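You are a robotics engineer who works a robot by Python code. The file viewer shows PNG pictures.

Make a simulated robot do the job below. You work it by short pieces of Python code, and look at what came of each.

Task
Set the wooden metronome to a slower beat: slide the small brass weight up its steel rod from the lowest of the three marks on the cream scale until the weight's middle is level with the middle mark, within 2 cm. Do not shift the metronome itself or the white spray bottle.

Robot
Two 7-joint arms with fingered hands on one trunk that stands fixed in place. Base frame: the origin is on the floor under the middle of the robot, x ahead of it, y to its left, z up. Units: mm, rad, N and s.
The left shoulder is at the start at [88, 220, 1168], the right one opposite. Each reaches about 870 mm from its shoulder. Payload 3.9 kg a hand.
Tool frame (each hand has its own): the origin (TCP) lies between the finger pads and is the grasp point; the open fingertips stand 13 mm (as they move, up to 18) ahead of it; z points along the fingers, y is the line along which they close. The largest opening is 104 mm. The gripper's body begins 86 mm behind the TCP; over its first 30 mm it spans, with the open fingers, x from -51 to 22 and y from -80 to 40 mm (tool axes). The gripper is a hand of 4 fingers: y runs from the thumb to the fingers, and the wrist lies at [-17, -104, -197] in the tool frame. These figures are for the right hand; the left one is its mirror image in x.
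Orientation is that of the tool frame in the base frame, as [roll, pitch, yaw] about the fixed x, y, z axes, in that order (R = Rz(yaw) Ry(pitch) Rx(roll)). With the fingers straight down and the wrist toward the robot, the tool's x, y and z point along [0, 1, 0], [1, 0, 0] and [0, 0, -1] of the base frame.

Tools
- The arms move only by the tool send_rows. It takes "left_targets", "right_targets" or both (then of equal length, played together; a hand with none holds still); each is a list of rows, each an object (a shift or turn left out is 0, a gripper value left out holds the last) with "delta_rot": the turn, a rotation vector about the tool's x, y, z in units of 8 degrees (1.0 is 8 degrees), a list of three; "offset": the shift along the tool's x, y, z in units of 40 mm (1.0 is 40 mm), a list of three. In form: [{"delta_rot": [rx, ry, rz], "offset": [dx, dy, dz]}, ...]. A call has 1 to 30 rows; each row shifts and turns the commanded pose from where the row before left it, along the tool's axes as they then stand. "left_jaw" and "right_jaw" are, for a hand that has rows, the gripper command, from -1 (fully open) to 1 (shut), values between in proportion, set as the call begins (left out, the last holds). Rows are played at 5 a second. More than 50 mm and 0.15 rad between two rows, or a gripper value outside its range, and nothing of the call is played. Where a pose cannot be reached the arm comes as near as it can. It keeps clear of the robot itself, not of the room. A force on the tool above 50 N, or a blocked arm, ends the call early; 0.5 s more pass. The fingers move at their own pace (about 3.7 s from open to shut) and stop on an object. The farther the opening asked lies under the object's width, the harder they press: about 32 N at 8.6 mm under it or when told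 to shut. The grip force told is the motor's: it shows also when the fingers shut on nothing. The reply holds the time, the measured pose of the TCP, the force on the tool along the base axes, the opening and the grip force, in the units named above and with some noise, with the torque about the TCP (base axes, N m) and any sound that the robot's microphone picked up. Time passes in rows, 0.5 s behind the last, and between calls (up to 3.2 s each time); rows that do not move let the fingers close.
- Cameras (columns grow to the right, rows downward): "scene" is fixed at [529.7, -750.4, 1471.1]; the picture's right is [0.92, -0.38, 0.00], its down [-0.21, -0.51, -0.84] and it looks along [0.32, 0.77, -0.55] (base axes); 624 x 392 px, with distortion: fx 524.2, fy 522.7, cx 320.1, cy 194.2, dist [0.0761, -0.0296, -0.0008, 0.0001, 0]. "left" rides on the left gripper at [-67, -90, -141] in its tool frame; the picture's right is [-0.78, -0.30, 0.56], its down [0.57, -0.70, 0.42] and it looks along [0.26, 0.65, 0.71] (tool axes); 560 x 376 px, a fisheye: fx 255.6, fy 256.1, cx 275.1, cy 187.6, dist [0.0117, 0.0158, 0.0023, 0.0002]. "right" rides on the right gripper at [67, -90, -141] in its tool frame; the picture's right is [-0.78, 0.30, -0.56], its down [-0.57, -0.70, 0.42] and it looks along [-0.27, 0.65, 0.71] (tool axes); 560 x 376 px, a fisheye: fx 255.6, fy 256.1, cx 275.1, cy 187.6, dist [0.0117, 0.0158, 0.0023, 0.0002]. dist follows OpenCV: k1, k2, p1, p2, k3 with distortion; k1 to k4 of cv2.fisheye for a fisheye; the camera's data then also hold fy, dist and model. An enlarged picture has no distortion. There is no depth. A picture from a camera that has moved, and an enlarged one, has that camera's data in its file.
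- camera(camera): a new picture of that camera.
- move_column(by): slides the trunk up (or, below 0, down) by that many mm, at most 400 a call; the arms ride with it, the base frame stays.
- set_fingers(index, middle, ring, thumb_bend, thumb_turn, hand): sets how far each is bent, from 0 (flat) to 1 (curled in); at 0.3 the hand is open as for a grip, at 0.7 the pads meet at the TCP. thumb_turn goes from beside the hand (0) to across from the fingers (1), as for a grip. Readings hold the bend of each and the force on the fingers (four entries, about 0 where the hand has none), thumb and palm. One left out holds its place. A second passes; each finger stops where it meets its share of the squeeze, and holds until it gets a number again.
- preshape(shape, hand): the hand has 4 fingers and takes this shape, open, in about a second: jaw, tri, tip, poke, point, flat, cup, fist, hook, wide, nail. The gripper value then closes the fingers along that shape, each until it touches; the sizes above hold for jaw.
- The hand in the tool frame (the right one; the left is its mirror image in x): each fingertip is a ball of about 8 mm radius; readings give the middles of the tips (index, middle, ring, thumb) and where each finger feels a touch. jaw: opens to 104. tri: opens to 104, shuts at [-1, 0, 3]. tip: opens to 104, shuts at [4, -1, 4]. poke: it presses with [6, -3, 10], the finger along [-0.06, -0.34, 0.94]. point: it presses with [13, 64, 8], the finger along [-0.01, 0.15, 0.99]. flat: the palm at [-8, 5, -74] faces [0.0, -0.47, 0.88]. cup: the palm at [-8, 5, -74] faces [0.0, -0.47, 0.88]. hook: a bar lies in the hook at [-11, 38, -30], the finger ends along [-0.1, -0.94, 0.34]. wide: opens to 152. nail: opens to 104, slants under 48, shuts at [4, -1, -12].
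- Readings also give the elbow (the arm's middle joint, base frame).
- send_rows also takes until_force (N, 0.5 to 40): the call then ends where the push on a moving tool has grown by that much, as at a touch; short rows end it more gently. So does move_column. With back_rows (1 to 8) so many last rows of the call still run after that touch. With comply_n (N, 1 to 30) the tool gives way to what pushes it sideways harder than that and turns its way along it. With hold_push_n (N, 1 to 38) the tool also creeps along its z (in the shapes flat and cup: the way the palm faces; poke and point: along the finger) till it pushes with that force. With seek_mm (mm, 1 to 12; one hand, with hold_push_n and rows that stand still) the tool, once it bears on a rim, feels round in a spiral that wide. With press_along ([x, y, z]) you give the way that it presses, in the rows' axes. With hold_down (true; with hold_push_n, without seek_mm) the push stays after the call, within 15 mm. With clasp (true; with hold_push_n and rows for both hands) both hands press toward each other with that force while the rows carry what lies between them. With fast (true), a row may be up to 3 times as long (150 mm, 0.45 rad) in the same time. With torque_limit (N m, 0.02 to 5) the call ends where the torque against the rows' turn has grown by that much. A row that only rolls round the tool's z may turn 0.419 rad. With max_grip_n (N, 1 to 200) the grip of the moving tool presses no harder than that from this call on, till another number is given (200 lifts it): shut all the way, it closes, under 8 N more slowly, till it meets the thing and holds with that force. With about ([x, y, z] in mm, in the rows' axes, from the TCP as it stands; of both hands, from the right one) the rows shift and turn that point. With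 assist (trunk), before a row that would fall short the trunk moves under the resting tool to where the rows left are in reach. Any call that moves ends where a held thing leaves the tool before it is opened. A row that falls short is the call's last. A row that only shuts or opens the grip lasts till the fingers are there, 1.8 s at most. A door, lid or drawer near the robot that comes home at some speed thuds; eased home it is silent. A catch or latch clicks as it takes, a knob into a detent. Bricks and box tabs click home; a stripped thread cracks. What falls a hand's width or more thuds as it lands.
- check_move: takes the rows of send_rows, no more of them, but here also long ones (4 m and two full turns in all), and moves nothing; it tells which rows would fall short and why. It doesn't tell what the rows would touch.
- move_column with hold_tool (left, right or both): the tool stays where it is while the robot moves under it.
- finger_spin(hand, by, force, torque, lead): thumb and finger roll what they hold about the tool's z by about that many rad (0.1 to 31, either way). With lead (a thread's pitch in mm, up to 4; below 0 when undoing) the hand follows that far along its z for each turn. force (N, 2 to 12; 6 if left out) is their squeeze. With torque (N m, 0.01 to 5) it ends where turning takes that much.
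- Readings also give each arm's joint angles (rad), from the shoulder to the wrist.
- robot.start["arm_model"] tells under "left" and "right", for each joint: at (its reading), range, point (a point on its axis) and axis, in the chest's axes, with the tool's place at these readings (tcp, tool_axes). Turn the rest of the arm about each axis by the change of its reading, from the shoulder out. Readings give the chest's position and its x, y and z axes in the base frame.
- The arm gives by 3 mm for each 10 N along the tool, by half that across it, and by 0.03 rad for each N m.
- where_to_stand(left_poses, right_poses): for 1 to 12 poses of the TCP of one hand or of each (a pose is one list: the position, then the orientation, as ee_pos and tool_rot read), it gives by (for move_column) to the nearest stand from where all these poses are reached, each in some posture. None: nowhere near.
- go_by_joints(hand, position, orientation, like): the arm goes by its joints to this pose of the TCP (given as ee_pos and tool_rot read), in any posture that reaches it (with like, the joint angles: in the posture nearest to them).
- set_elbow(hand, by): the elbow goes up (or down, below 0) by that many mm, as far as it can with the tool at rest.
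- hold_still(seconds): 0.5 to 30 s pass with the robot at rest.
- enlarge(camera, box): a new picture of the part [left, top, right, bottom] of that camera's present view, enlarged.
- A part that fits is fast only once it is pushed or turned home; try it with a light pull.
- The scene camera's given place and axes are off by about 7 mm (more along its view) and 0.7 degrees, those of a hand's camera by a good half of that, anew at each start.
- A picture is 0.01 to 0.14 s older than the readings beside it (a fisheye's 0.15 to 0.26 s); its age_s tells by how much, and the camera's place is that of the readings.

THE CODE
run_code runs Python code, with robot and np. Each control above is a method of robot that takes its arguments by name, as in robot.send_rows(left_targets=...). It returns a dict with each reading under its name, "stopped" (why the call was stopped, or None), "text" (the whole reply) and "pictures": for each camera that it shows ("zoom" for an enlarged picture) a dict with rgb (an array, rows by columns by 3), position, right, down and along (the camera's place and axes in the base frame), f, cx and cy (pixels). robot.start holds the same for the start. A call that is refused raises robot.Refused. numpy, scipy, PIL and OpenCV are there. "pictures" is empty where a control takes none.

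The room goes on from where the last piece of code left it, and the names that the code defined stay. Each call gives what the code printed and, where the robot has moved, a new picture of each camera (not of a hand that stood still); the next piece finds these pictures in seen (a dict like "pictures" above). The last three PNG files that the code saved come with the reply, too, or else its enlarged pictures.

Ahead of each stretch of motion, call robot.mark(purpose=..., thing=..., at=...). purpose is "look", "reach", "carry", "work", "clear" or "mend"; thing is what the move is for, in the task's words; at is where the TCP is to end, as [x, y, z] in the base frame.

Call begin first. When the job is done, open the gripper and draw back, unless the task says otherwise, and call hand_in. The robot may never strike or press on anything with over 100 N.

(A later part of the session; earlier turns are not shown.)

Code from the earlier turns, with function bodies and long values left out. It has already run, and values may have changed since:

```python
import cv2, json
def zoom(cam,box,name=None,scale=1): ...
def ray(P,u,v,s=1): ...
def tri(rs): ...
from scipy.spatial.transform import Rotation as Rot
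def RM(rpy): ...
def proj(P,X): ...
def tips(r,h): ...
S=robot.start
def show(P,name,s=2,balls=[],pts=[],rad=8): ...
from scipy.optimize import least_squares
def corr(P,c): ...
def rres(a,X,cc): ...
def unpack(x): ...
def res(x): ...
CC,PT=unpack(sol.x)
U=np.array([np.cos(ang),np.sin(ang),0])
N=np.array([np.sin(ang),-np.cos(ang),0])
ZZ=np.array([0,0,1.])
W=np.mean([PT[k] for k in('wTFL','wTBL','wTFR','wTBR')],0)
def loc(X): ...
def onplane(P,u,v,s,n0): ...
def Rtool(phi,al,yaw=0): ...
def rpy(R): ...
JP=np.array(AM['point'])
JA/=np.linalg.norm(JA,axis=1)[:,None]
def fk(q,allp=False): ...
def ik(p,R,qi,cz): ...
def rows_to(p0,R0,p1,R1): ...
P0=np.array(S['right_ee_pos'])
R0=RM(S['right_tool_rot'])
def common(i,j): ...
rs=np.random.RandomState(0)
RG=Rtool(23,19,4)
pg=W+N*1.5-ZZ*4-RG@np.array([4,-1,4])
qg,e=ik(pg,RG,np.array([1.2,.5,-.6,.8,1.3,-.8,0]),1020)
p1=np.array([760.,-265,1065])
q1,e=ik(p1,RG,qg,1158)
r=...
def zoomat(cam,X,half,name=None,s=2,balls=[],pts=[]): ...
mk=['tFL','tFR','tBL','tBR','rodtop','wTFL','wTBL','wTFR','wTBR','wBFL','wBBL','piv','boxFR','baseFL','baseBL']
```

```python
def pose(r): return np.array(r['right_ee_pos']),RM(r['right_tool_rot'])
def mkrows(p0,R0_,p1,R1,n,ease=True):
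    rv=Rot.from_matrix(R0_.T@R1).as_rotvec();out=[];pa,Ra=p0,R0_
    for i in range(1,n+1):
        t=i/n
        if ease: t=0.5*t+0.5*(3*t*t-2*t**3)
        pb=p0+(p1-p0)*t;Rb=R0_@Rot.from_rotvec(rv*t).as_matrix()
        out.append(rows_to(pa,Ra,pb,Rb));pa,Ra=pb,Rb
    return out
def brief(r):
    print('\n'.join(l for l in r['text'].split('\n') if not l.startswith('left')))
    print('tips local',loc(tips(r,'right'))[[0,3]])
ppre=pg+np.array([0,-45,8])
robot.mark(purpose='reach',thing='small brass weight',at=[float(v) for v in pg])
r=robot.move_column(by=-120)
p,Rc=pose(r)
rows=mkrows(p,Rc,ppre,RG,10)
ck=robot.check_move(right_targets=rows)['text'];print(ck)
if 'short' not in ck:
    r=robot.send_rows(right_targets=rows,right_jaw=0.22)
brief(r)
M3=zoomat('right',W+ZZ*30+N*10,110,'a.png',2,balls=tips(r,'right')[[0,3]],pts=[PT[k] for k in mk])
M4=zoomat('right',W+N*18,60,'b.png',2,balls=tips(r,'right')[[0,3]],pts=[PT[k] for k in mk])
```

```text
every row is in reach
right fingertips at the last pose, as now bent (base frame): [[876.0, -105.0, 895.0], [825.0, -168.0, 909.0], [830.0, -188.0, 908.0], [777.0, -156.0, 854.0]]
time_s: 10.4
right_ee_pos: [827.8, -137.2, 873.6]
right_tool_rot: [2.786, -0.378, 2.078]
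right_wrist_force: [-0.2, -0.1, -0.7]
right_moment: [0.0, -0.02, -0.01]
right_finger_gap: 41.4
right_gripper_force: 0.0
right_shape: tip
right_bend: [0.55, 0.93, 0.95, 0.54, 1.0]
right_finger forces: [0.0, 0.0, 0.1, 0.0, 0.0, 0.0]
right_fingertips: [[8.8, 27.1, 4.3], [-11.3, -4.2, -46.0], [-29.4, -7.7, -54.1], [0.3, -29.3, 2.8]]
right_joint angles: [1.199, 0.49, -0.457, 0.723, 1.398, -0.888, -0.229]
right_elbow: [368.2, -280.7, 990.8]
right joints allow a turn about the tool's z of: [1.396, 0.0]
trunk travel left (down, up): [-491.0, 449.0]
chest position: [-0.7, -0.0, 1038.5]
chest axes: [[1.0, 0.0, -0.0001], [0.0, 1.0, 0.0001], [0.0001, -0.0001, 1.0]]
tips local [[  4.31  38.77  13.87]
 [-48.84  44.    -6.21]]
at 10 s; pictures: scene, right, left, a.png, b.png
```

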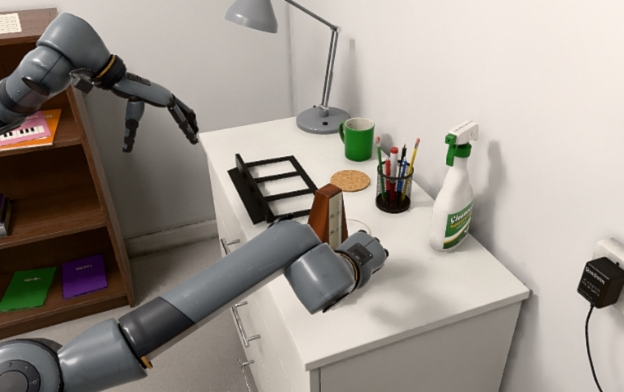

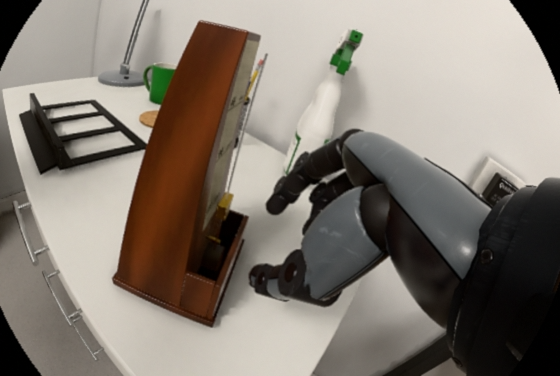

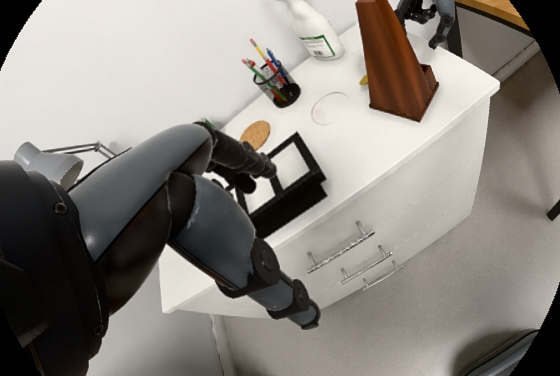

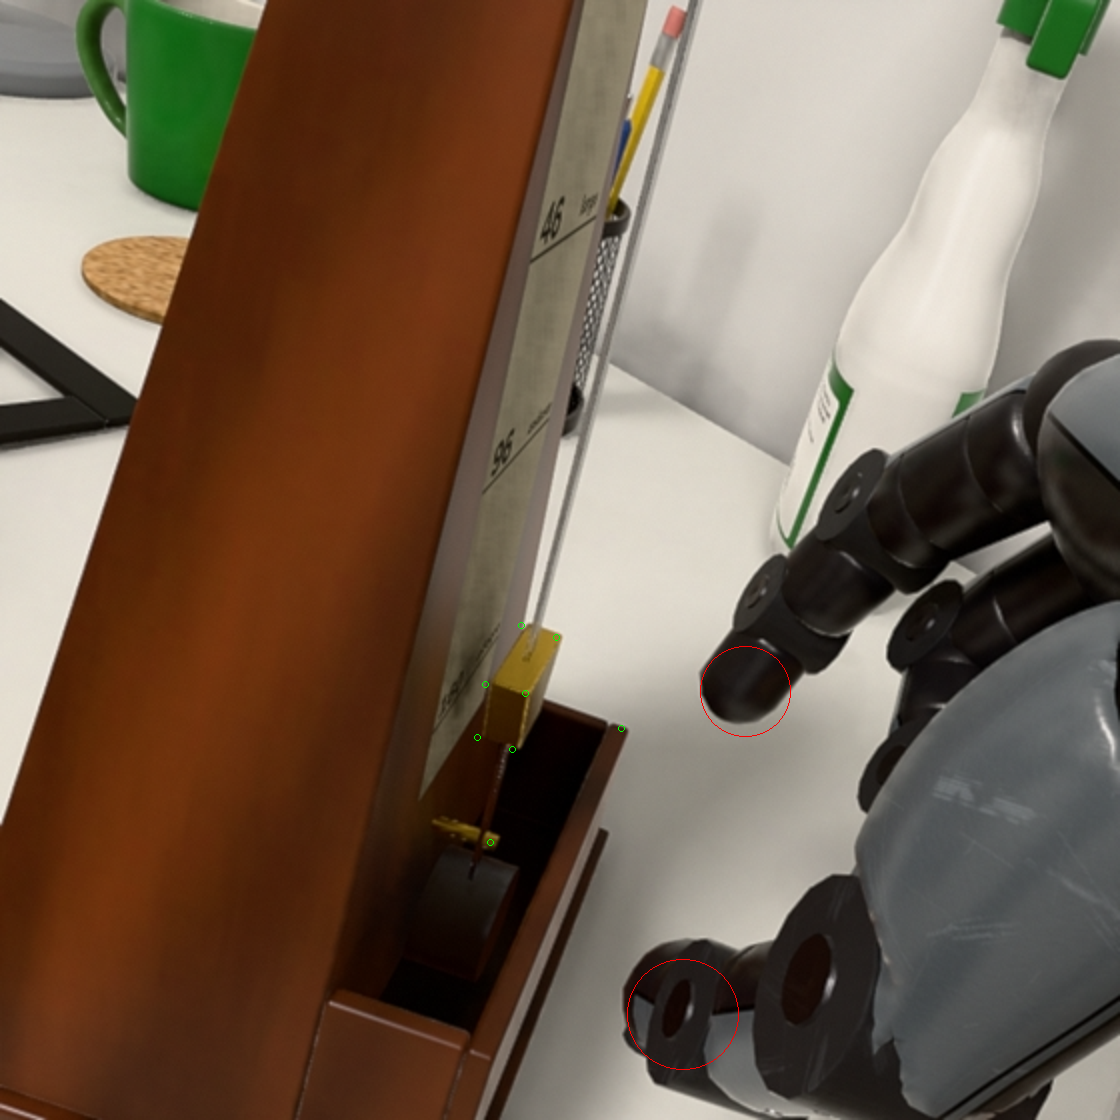

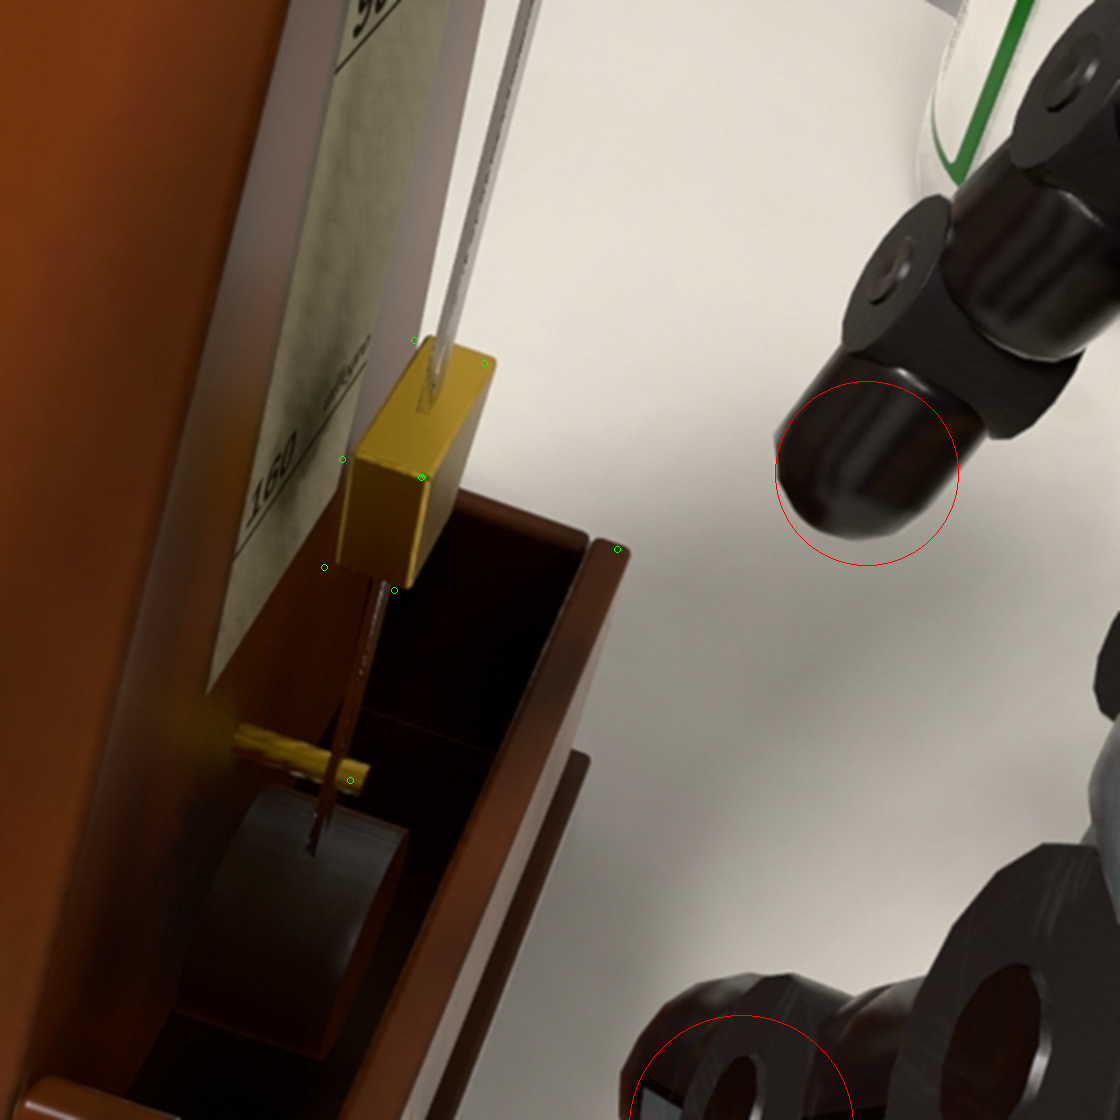

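```python
def avg(n=6):
    rr=[robot.camera(camera='right') for _ in range(n)]
    Ps=[x['pictures']['right'] for x in rr]
    pc=np.mean([P['position'] for P in Ps],0);Rc=Rot.from_matrix([np.c_[P['right'],P['down'],P['along']] for P in Ps]).mean().as_matrix()
    print('cam sd',np.std([P['position'] for P in Ps],0),[k for k in rr[0] if 'right' in k][:3])
    return pc,Rc,rr
pc,Rcam,rr=avg()
p,Rc=pose(r)
print(pc,Rc.T@(pc-p),Rc.T@Rcam)
P_=S['pictures']['right'];print(R0.T@(P_['position']-P0),R0.T@np.c_[P_['right'],P_['down'],P_['along']])
print(M3['position'],M4['position'],rr[0]['text'])
M5=zoomat('right',PT['tFL'],50,'a.png',2,pts=[PT[k] for k in mk])
M6=zoomat('right',(PT['baseFL']+PT['baseBL'])/2,65,'b.png',2,pts=[PT[k] for k in mk])
M7=zoomat('left',W,55,'c.png',2,balls=tips(r,'right')[[0,3]],pts=[PT[k] for k in mk])
for ori in [(23,10,13),(26,10,13),(26,12,13),(26,14,13),(30,12,13),(30,15,13),(26,6,13)]:
    R=Rtool(*ori);ti=np.array([7.8,15,4.3]);tt=np.array([.3,-17,3]);pp=W+N*1.5-ZZ*3-R@(ti+tt)/2
    print(ori,loc(pp+R@ti),loc(pp+R@tt),loc(pp+R@[67,-90,-141]),ik(pp,R,np.array(r['right_joint angles']),1038))
```

```text
cam sd [0. 0. 0.] []
[ 700.1 -177.5  992.9] [  68.94  -87.83 -140.34] [[-0.78 -0.57 -0.27]
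 [ 0.29 -0.7   0.65]
 [-0.56  0.42  0.71]]
[  67.86  -89.67 -140.78] [[-0.77 -0.57 -0.27]
 [ 0.3  -0.7   0.65]
 [-0.56  0.42  0.71]]
[ 700.1 -177.5  992.9] [ 700.1 -177.5  992.9] taken
(23, 10, 13) [16.04  1.4   0.63] [-16.04   1.6   -6.63] [-111.77  -25.77  136.9 ] (array([ 1.24,  0.41, -0.58,  0.74,  1.15, -0.89,  0.21]), np.float64(0.0008132859754060557))
(26, 10, 13) [16.    1.44  0.82] [-16.     1.56  -6.82] [-113.6   -17.72  136.76] (array([ 1.25,  0.41, -0.56,  0.7 ,  1.21, -0.88,  0.16]), np.float64(0.0006707974118907484))
(26, 12, 13) [15.86  1.41  1.36] [-15.86   1.59  -7.36] [-118.29  -18.8   132.66] (array([ 1.21,  0.43, -0.55,  0.77,  1.19, -0.86,  0.18]), np.float64(0.0008122808169397002))
(26, 14, 13) [15.7   1.37  1.9 ] [-15.7    1.63  -7.9 ] [-122.83  -19.85  128.39] (array([ 1.17,  0.44, -0.54,  0.83,  1.16, -0.83,  0.19]), np.float64(0.0009104684020189486))
(30, 12, 13) [15.79  1.48  1.61] [-15.79   1.52  -7.61] [-120.58   -8.06  131.82] (array([ 1.22,  0.42, -0.52,  0.71,  1.28, -0.86,  0.1 ]), np.float64(0.0005825718486010706))
(30, 15, 13) [15.53  1.42  2.41] [-15.53   1.58  -8.41] [-127.3    -9.61  125.37] (array([ 1.16,  0.44, -0.5 ,  0.8 ,  1.25, -0.81,  0.11]), np.float64(0.0007589887097966138))
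(26, 6, 13) [16.22  1.49 -0.27] [-16.22   1.51  -5.73] [-103.83  -15.46  144.44] (array([ 1.39,  0.34, -0.59,  0.43,  1.31, -0.92,  0.05]), np.float64(0.002079508371595475))
at 10 s; pictures: a.png, b.png, c.png
```

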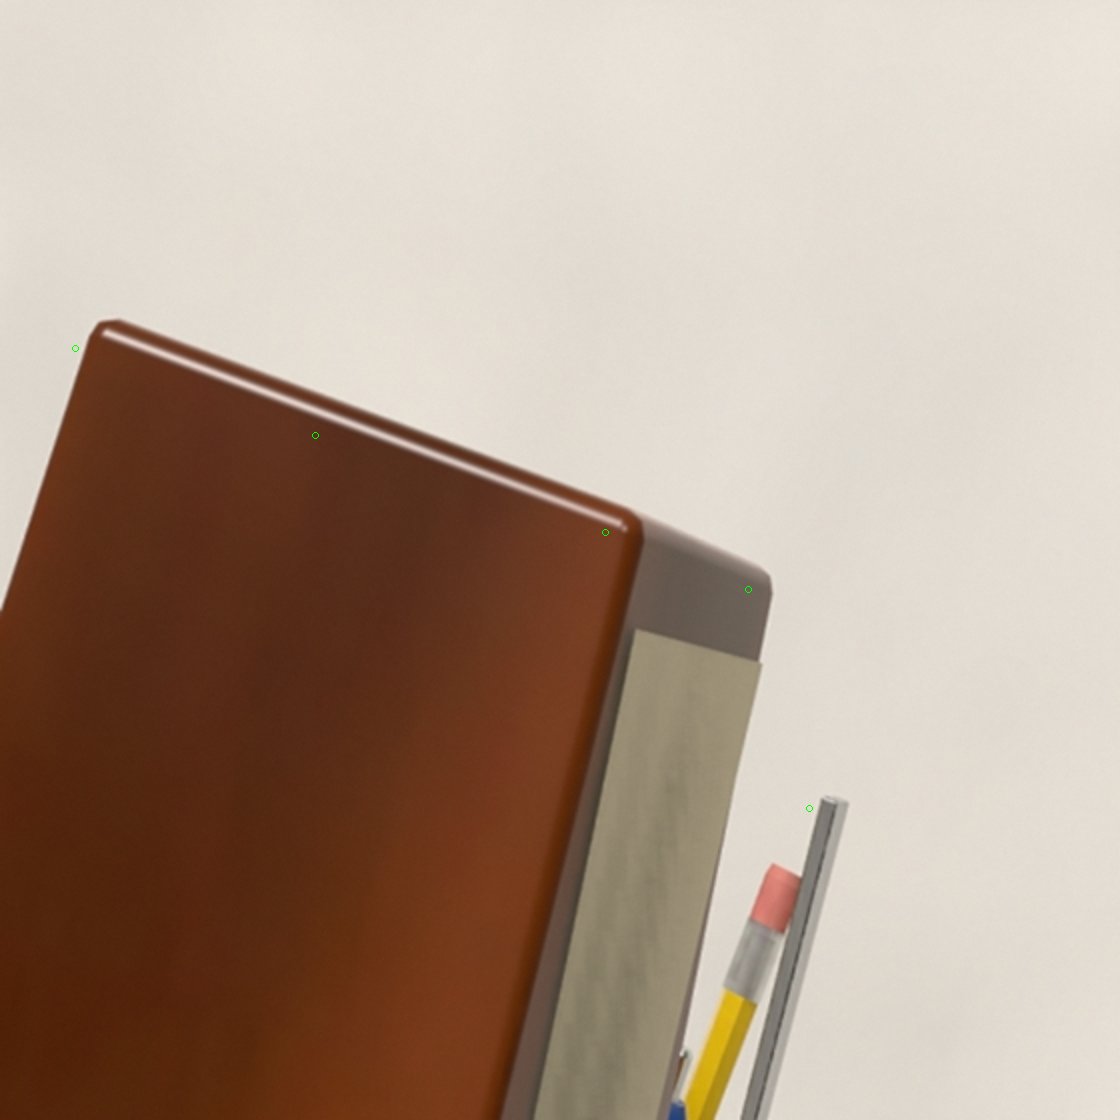

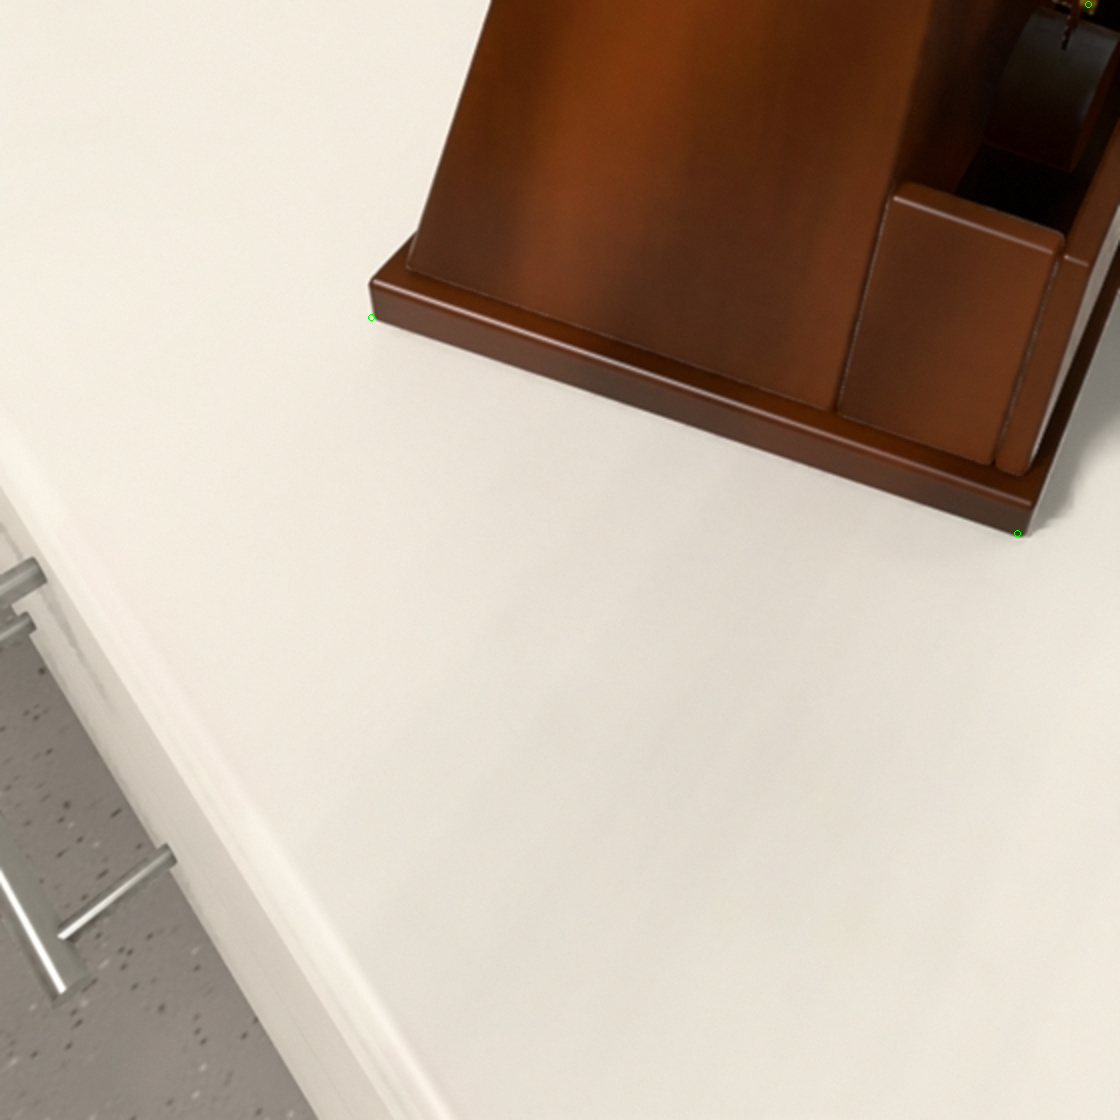

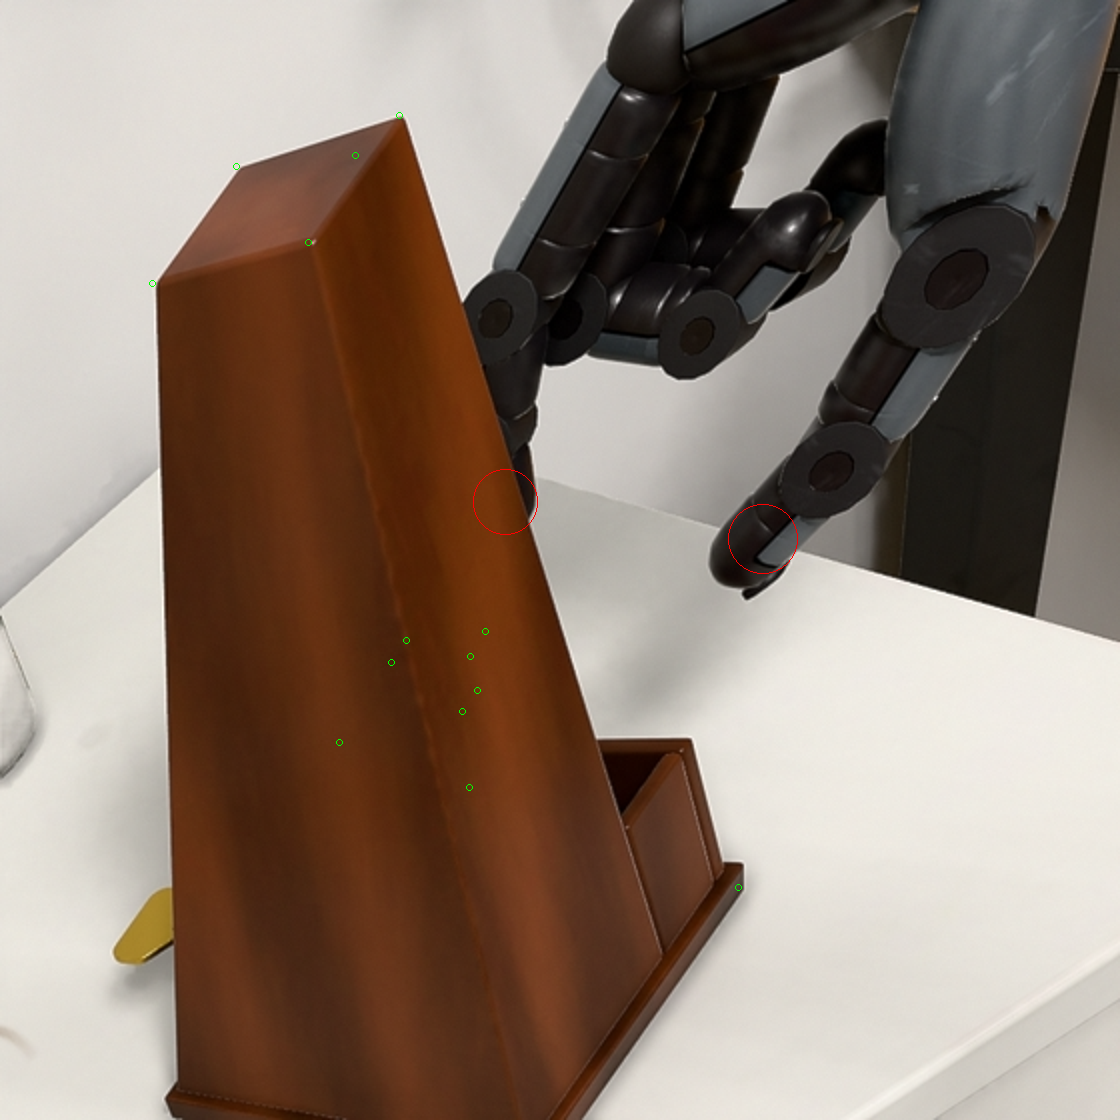

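```python
c0=np.array([67.4,-89.8,-140.9])
Rm=Rot.from_matrix([R0.T@np.c_[P_['right'],P_['down'],P_['along']],Rc.T@Rcam]).mean().as_matrix()
def campose(P):
    Rk=np.c_[P['right'],P['down'],P['along']];Rt=Rot.from_matrix(Rk@Rm.T).as_matrix();return P['position']-Rt@c0,Rt
def pnp(ob):
    # rigid error of the hand pose, in the camera frame, on top of the mount correction
    def f(x):
        out=list(x[:3]/np.radians(.4))+list(x[3:]/3.)
        for (P,u,v,s),X in ob:
            o,d=ray(corr(corr(P,x),CC['right']),u,v,s);w=X-o;out+=list((w-d*(w@d))/.5)
        return out
    s=least_squares(f,np.zeros(6),x_scale='jac');print('pnp',np.degrees(s.x[:3]),s.x[3:],np.linalg.norm(s.fun[6:].reshape(-1,3),axis=1)*.5)
    return campose(corr(ob[0][0][0],s.x))
ob=[((M5,625,524,2),PT['tFL']),((M5,103,330,2),PT['tBL']),((M5,767,577,2),PT['tFR']),((M5,834,799,2),PT['rodtop']),
((M6,1026,535,2),PT['baseFL']),((M6,375,319,2),PT['baseBL']),
((M4,429,478,2),PT['wTFL']),((M4,355,455,2),PT['wTBL']),((M4,496,358,2),PT['wTFR']),((M4,429,336,2),PT['wTBR']),((M4,410,587,2),PT['wBFL']),((M4,337,563,2),PT['wBBL']),((M4,630,549,2),PT['boxFR'])]
pv,Rv=pnp(ob);print(pv,campose(M4)[0],p,ppre)
ft=np.array(r['right_fingertips'])[[0,3]]
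tv=pv+ft@Rv.T;print(loc(tv))
pk,Rk=campose(M4);print(loc(pk+ft@Rk.T))
print(np.degrees(Rot.from_matrix(Rv@RG.T).as_rotvec()))
print((proj(corr(M7,CC['left']),tv[1])[0]+.5)*2, 'seen 745,556 (with +4,+1 offset)')
show(corr(M3,CC['right']),'a.png',2,balls=pk+ft@Rk.T)
```

```text
pnp [ 0.09 -0.   -0.  ] [-1.27  0.63  0.61] [0.36 0.34 0.11 0.23 0.14 0.18 0.59 0.12 0.28 0.19 0.2  0.16 0.29]
[ 828.47 -133.88  873.15] [ 828.73 -134.95  874.14] [ 827.8 -137.2  873.6] [ 830.91 -136.48  874.33]
[[  6.3   36.04  13.44]
 [-46.84  41.25  -6.66]]
[[  6.11  37.13  14.39]
 [-47.07  42.31  -5.63]]
[0.02 0.12 0.55]
[747.4  551.24] seen 745,556 (with +4,+1 offset)
at 10 s; pictures: a.png
```

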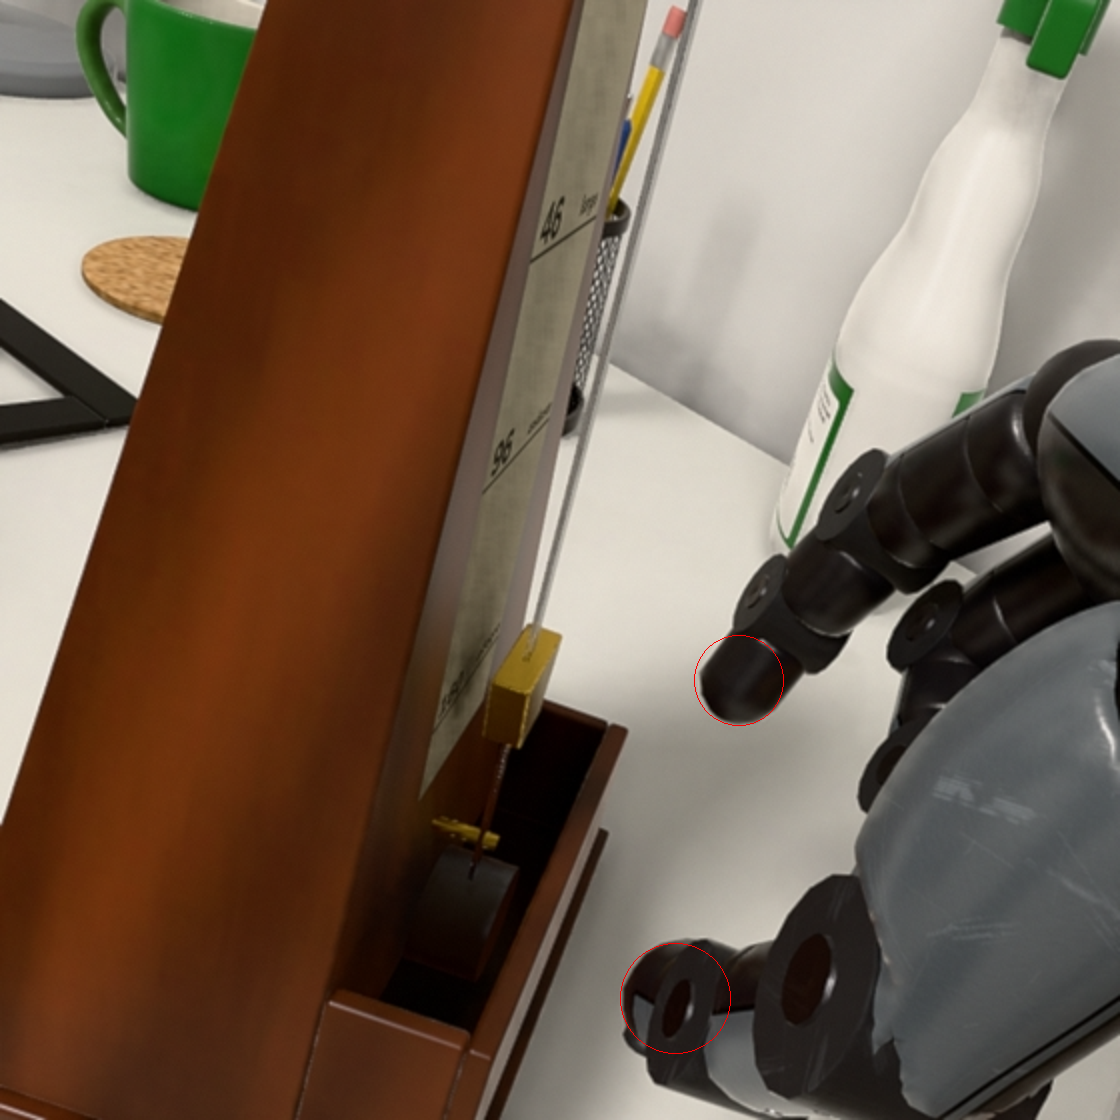

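```python
RG2=Rtool(28,12,13);ti=np.array([7.8,15,4.3]);tt=np.array([.3,-17,3]);mid=(ti+tt)/2
pg=W+N*2.0-ZZ*2.5-U*0.5-RG2@mid
ctrl=pg+N*18-U*1
n=10;rows=[];pa,Ra=pv,Rv;rv=Rot.from_matrix(Rv.T@RG2).as_rotvec()
for i in range(1,n+1):
    t=1-(1-i/n)**1.3
    pb=(1-t)**2*pv+2*t*(1-t)*ctrl+t*t*pg;Rb=Rv@Rot.from_rotvec(rv*min(1,t/0.75)).as_matrix()
    rows.append(rows_to(pa,Ra,pb,Rb));pa,Ra=pb,Rb;print(loc(pb+ft@Rb.T).ravel())
ck=robot.check_move(right_targets=rows)['text'];print(ck)
robot.mark(purpose='reach',thing='small brass weight',at=[float(v) for v in pg])
if 'short' not in ck:
    r=robot.send_rows(right_targets=rows,until_force=3.0)
brief(r)
def look(Wc):
    P=robot.camera(camera='right')['pictures']['right'];pk,Rk=campose(P);t=pk+np.array(r['right_fingertips'])[[0,3]]@Rk.T;print('tips by camera pose',loc(t))
    a=zoomat('right',Wc,55,'a.png',2,balls=t,pts=[PT[k] for k in mk])
    b=zoomat('right',PT['tFL'],50,'b.png',2,pts=[PT[k] for k in mk])
    c=zoomat('scene',Wc,45,'c.png',2,balls=t,pts=[PT[k] for k in mk])
    return a,b,c
Ma,Mb,Mc=look(W)
```

```text
[ 10.98  32.    11.62 -42.63  35.56  -7.59]
[ 14.95  28.11  10.02 -39.06  30.1   -8.27]
[ 18.26  24.4    8.65 -36.08  24.88  -8.74]
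[ 20.95  20.87   7.49 -33.66  19.9   -9.02]
[ 23.07  17.54   6.51 -31.75  15.2   -9.12]
[ 24.69  14.42   5.72 -30.3   10.8   -9.07]
[ 25.79  11.29   5.23 -29.27   7.    -9.1 ]
[ 26.45   8.18   5.06 -28.61   3.89  -9.28]
[ 26.82   5.53   4.98 -28.25   1.24  -9.36]
[ 26.96   3.72   4.96 -28.1   -0.56  -9.37]
every row is in reach
right fingertips at the last pose, as now bent (base frame): [[856.0, -80.0, 874.0], [827.0, -128.0, 902.0], [829.0, -148.0, 899.0], [804.0, -99.0, 859.0]]
time_s: 12.9
right_ee_pos: [832.9, -93.8, 866.7]
right_tool_rot: [2.899, -0.477, 1.885]
right_wrist_force: [-1.1, -0.1, 0.1]
right_moment: [0.01, -0.01, -0.02]
right_finger_gap: 41.4
right_gripper_force: 0.2
right_shape: tip
right_bend: [0.55, 0.93, 0.95, 0.54, 1.0]
right_finger forces: [0.0, 0.0, 0.0, 0.0, 0.0, 0.0]
right_fingertips: [[8.8, 27.1, 4.3], [-11.3, -4.2, -46.0], [-29.4, -7.7, -54.1], [0.3, -29.3, 2.8]]
right_joint angles: [1.216, 0.426, -0.534, 0.74, 1.241, -0.848, 0.134]
right_elbow: [369.3, -263.6, 984.5]
right joints allow a turn about the tool's z of: [1.047, -0.175]
trunk travel left (down, up): [-491.0, 449.0]
chest position: [-0.7, 0.2, 1038.5]
chest axes: [[1.0, 0.0, -0.0002], [0.0, 1.0, -0.0001], [0.0002, 0.0001, 1.0]]
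tips local [[ 28.67   6.17   4.82]
 [-26.3    1.73  -9.83]]
tips by camera pose [[ 28.35   7.19   6.31]
 [-26.58   2.82  -8.48]]
at 13 s; pictures: scene, right, a.png, b.png, c.png
```

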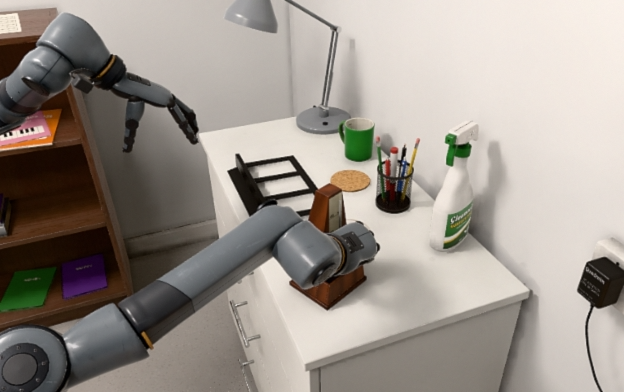

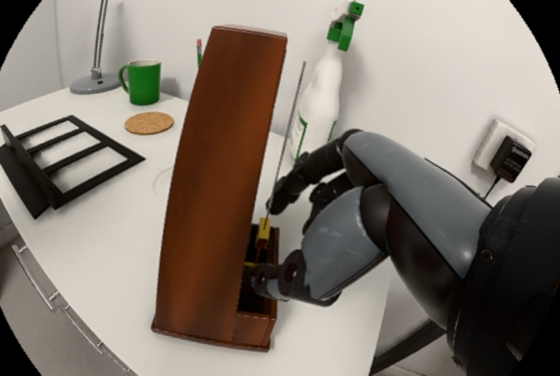

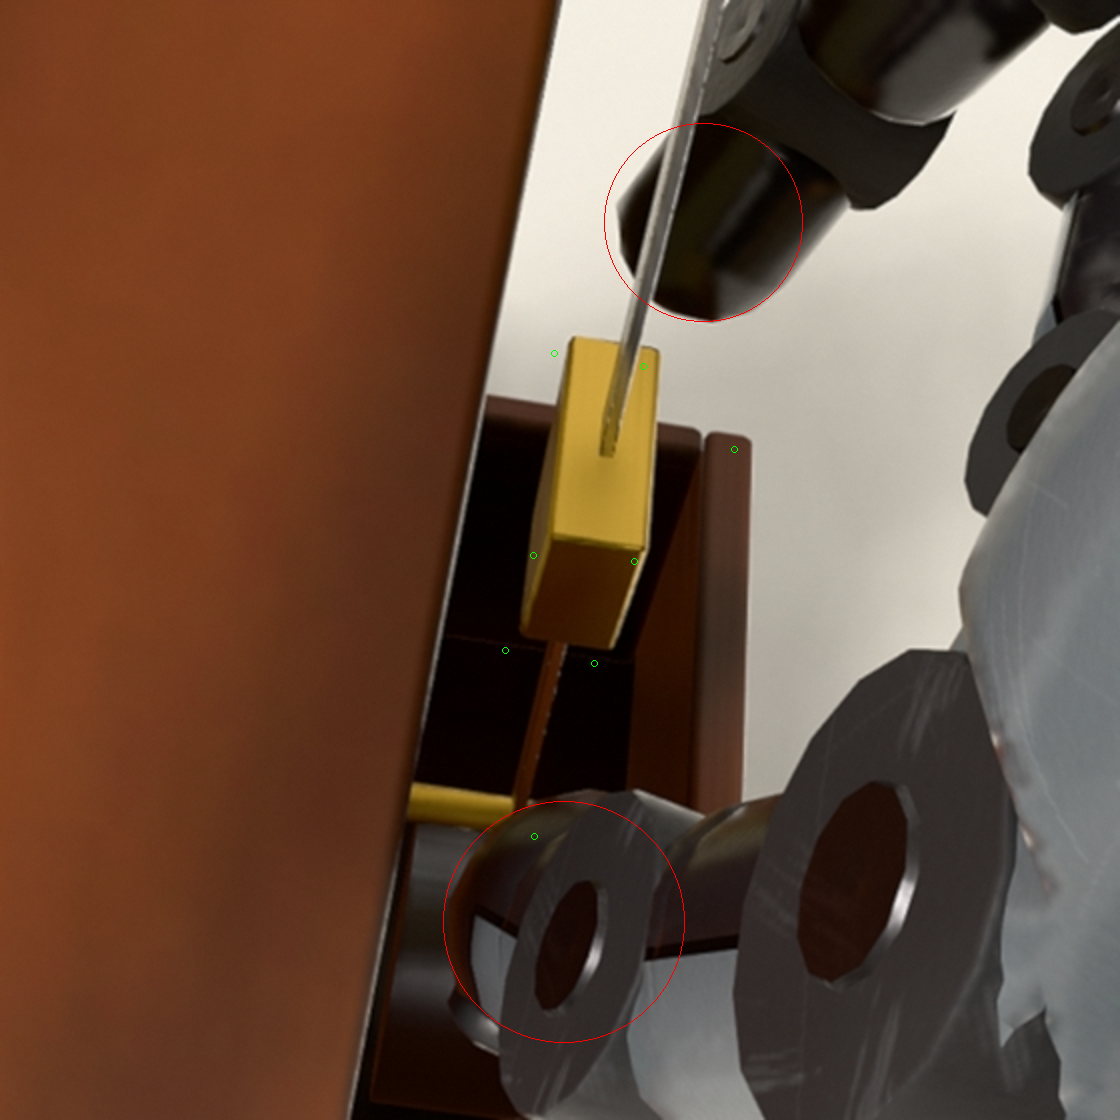

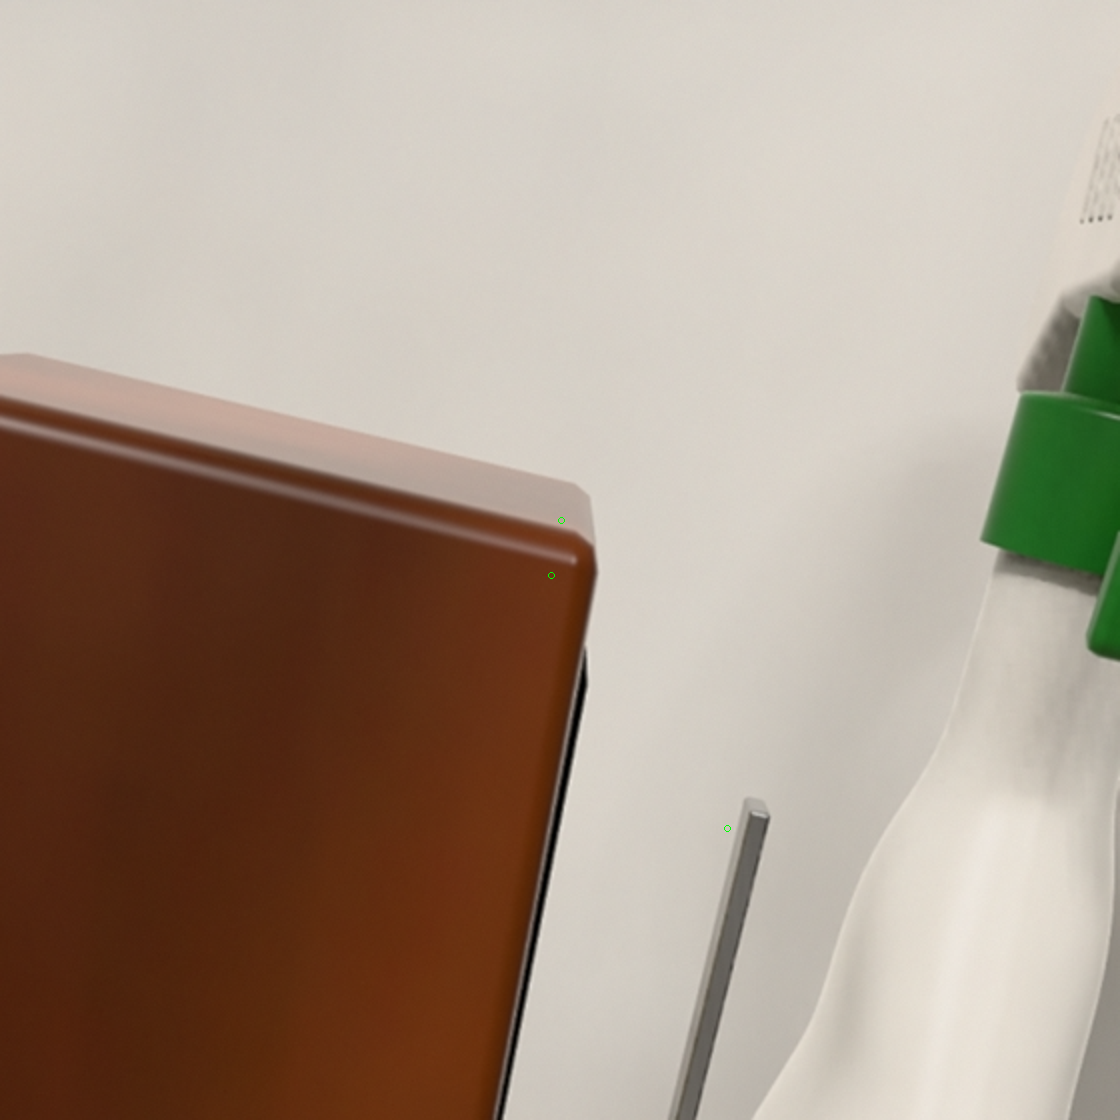

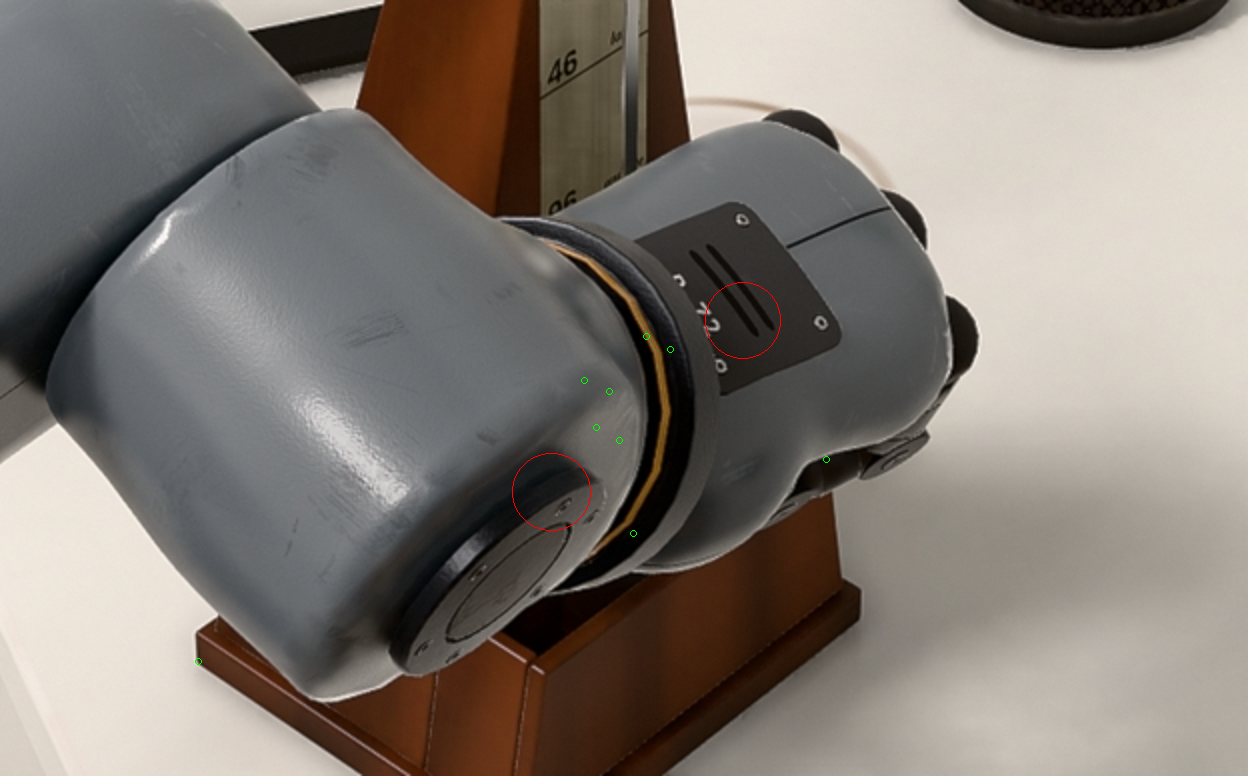

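```python
ob=[((Mb,578,552,2),PT['tFL']),((Mb,584,492,2),PT['tFR']),((Mb,756,806,2),PT['rodtop']),
((Ma,644,547,2),PT['wTFL']),((Ma,552,539,2),PT['wTBL']),((Ma,659,348,2),PT['wTFR']),((Ma,572,337,2),PT['wTBR']),((Ma,612,649,2),PT['wBFL']),((Ma,521,636,2),PT['wBBL']),((Ma,751,437,2),PT['boxFR'])]
pv,Rv=pnp(ob);print(loc(pv+ft@Rv.T));print(loc(pv+np.array([ti,tt])@Rv.T))
```

```text
pnp [-0.14 -0.18 -0.08] [-0.71  0.7   0.18] [0.18 0.17 0.2  0.51 0.08 0.23 0.11 0.15 0.09 0.26]
[[ 27.7    6.14   5.06]
 [-27.29   1.92  -9.56]]
[[ 16.08   4.38   2.02]
 [-15.52   4.53  -7.12]]
at 13 s; pictures: none, as the robot has not moved
```

```python
d=-3.2*N-0.5*ZZ-0.2*U
robot.mark(purpose='reach',thing='small brass weight',at=[float(v) for v in pv+d])
r=robot.send_rows(right_targets=mkrows(pv,Rv,pv+d,Rv,3,False),right_jaw=0.50,max_grip_n=5,until_force=3.0)
brief(r)
Ma,Mb,Mc=look(W)
```

```text
time_s: 14.0
right_ee_pos: [831.6, -89.9, 866.2]
right_tool_rot: [2.899, -0.477, 1.885]
right_wrist_force: [0.9, -0.5, 1.1]
right_moment: [0.02, 0.0, -0.01]
right_finger_gap: 30.8
right_gripper_force: 3.8
right_shape: tip
right_bend: [0.6, 0.93, 0.95, 0.59, 1.0]
right_finger forces: [0.0, 0.1, 0.0, 0.0, 0.1, 0.0]
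right_fingertips: [[8.5, 21.2, 3.9], [-11.4, -3.0, -45.1], [-29.4, -7.7, -54.1], [0.0, -21.8, 3.3]]
right_joint angles: [1.208, 0.426, -0.538, 0.757, 1.23, -0.846, 0.15]
right_elbow: [368.7, -263.9, 982.1]
right joints allow a turn about the tool's z of: [1.047, -0.175]
trunk travel left (down, up): [-491.0, 449.0]
chest position: [-0.6, 0.2, 1038.5]
chest axes: [[1.0, 0.0, -0.0003], [0.0, 1.0, -0.0001], [0.0003, 0.0001, 1.0]]
tips local [[ 23.36   1.2    3.26]
 [-18.6   -0.63  -9.3 ]]
tips by camera pose [[ 22.86   2.08   3.1 ]
 [-19.06   0.26  -9.59]]
at 14 s; pictures: scene, right, a.png, b.png, c.png
```

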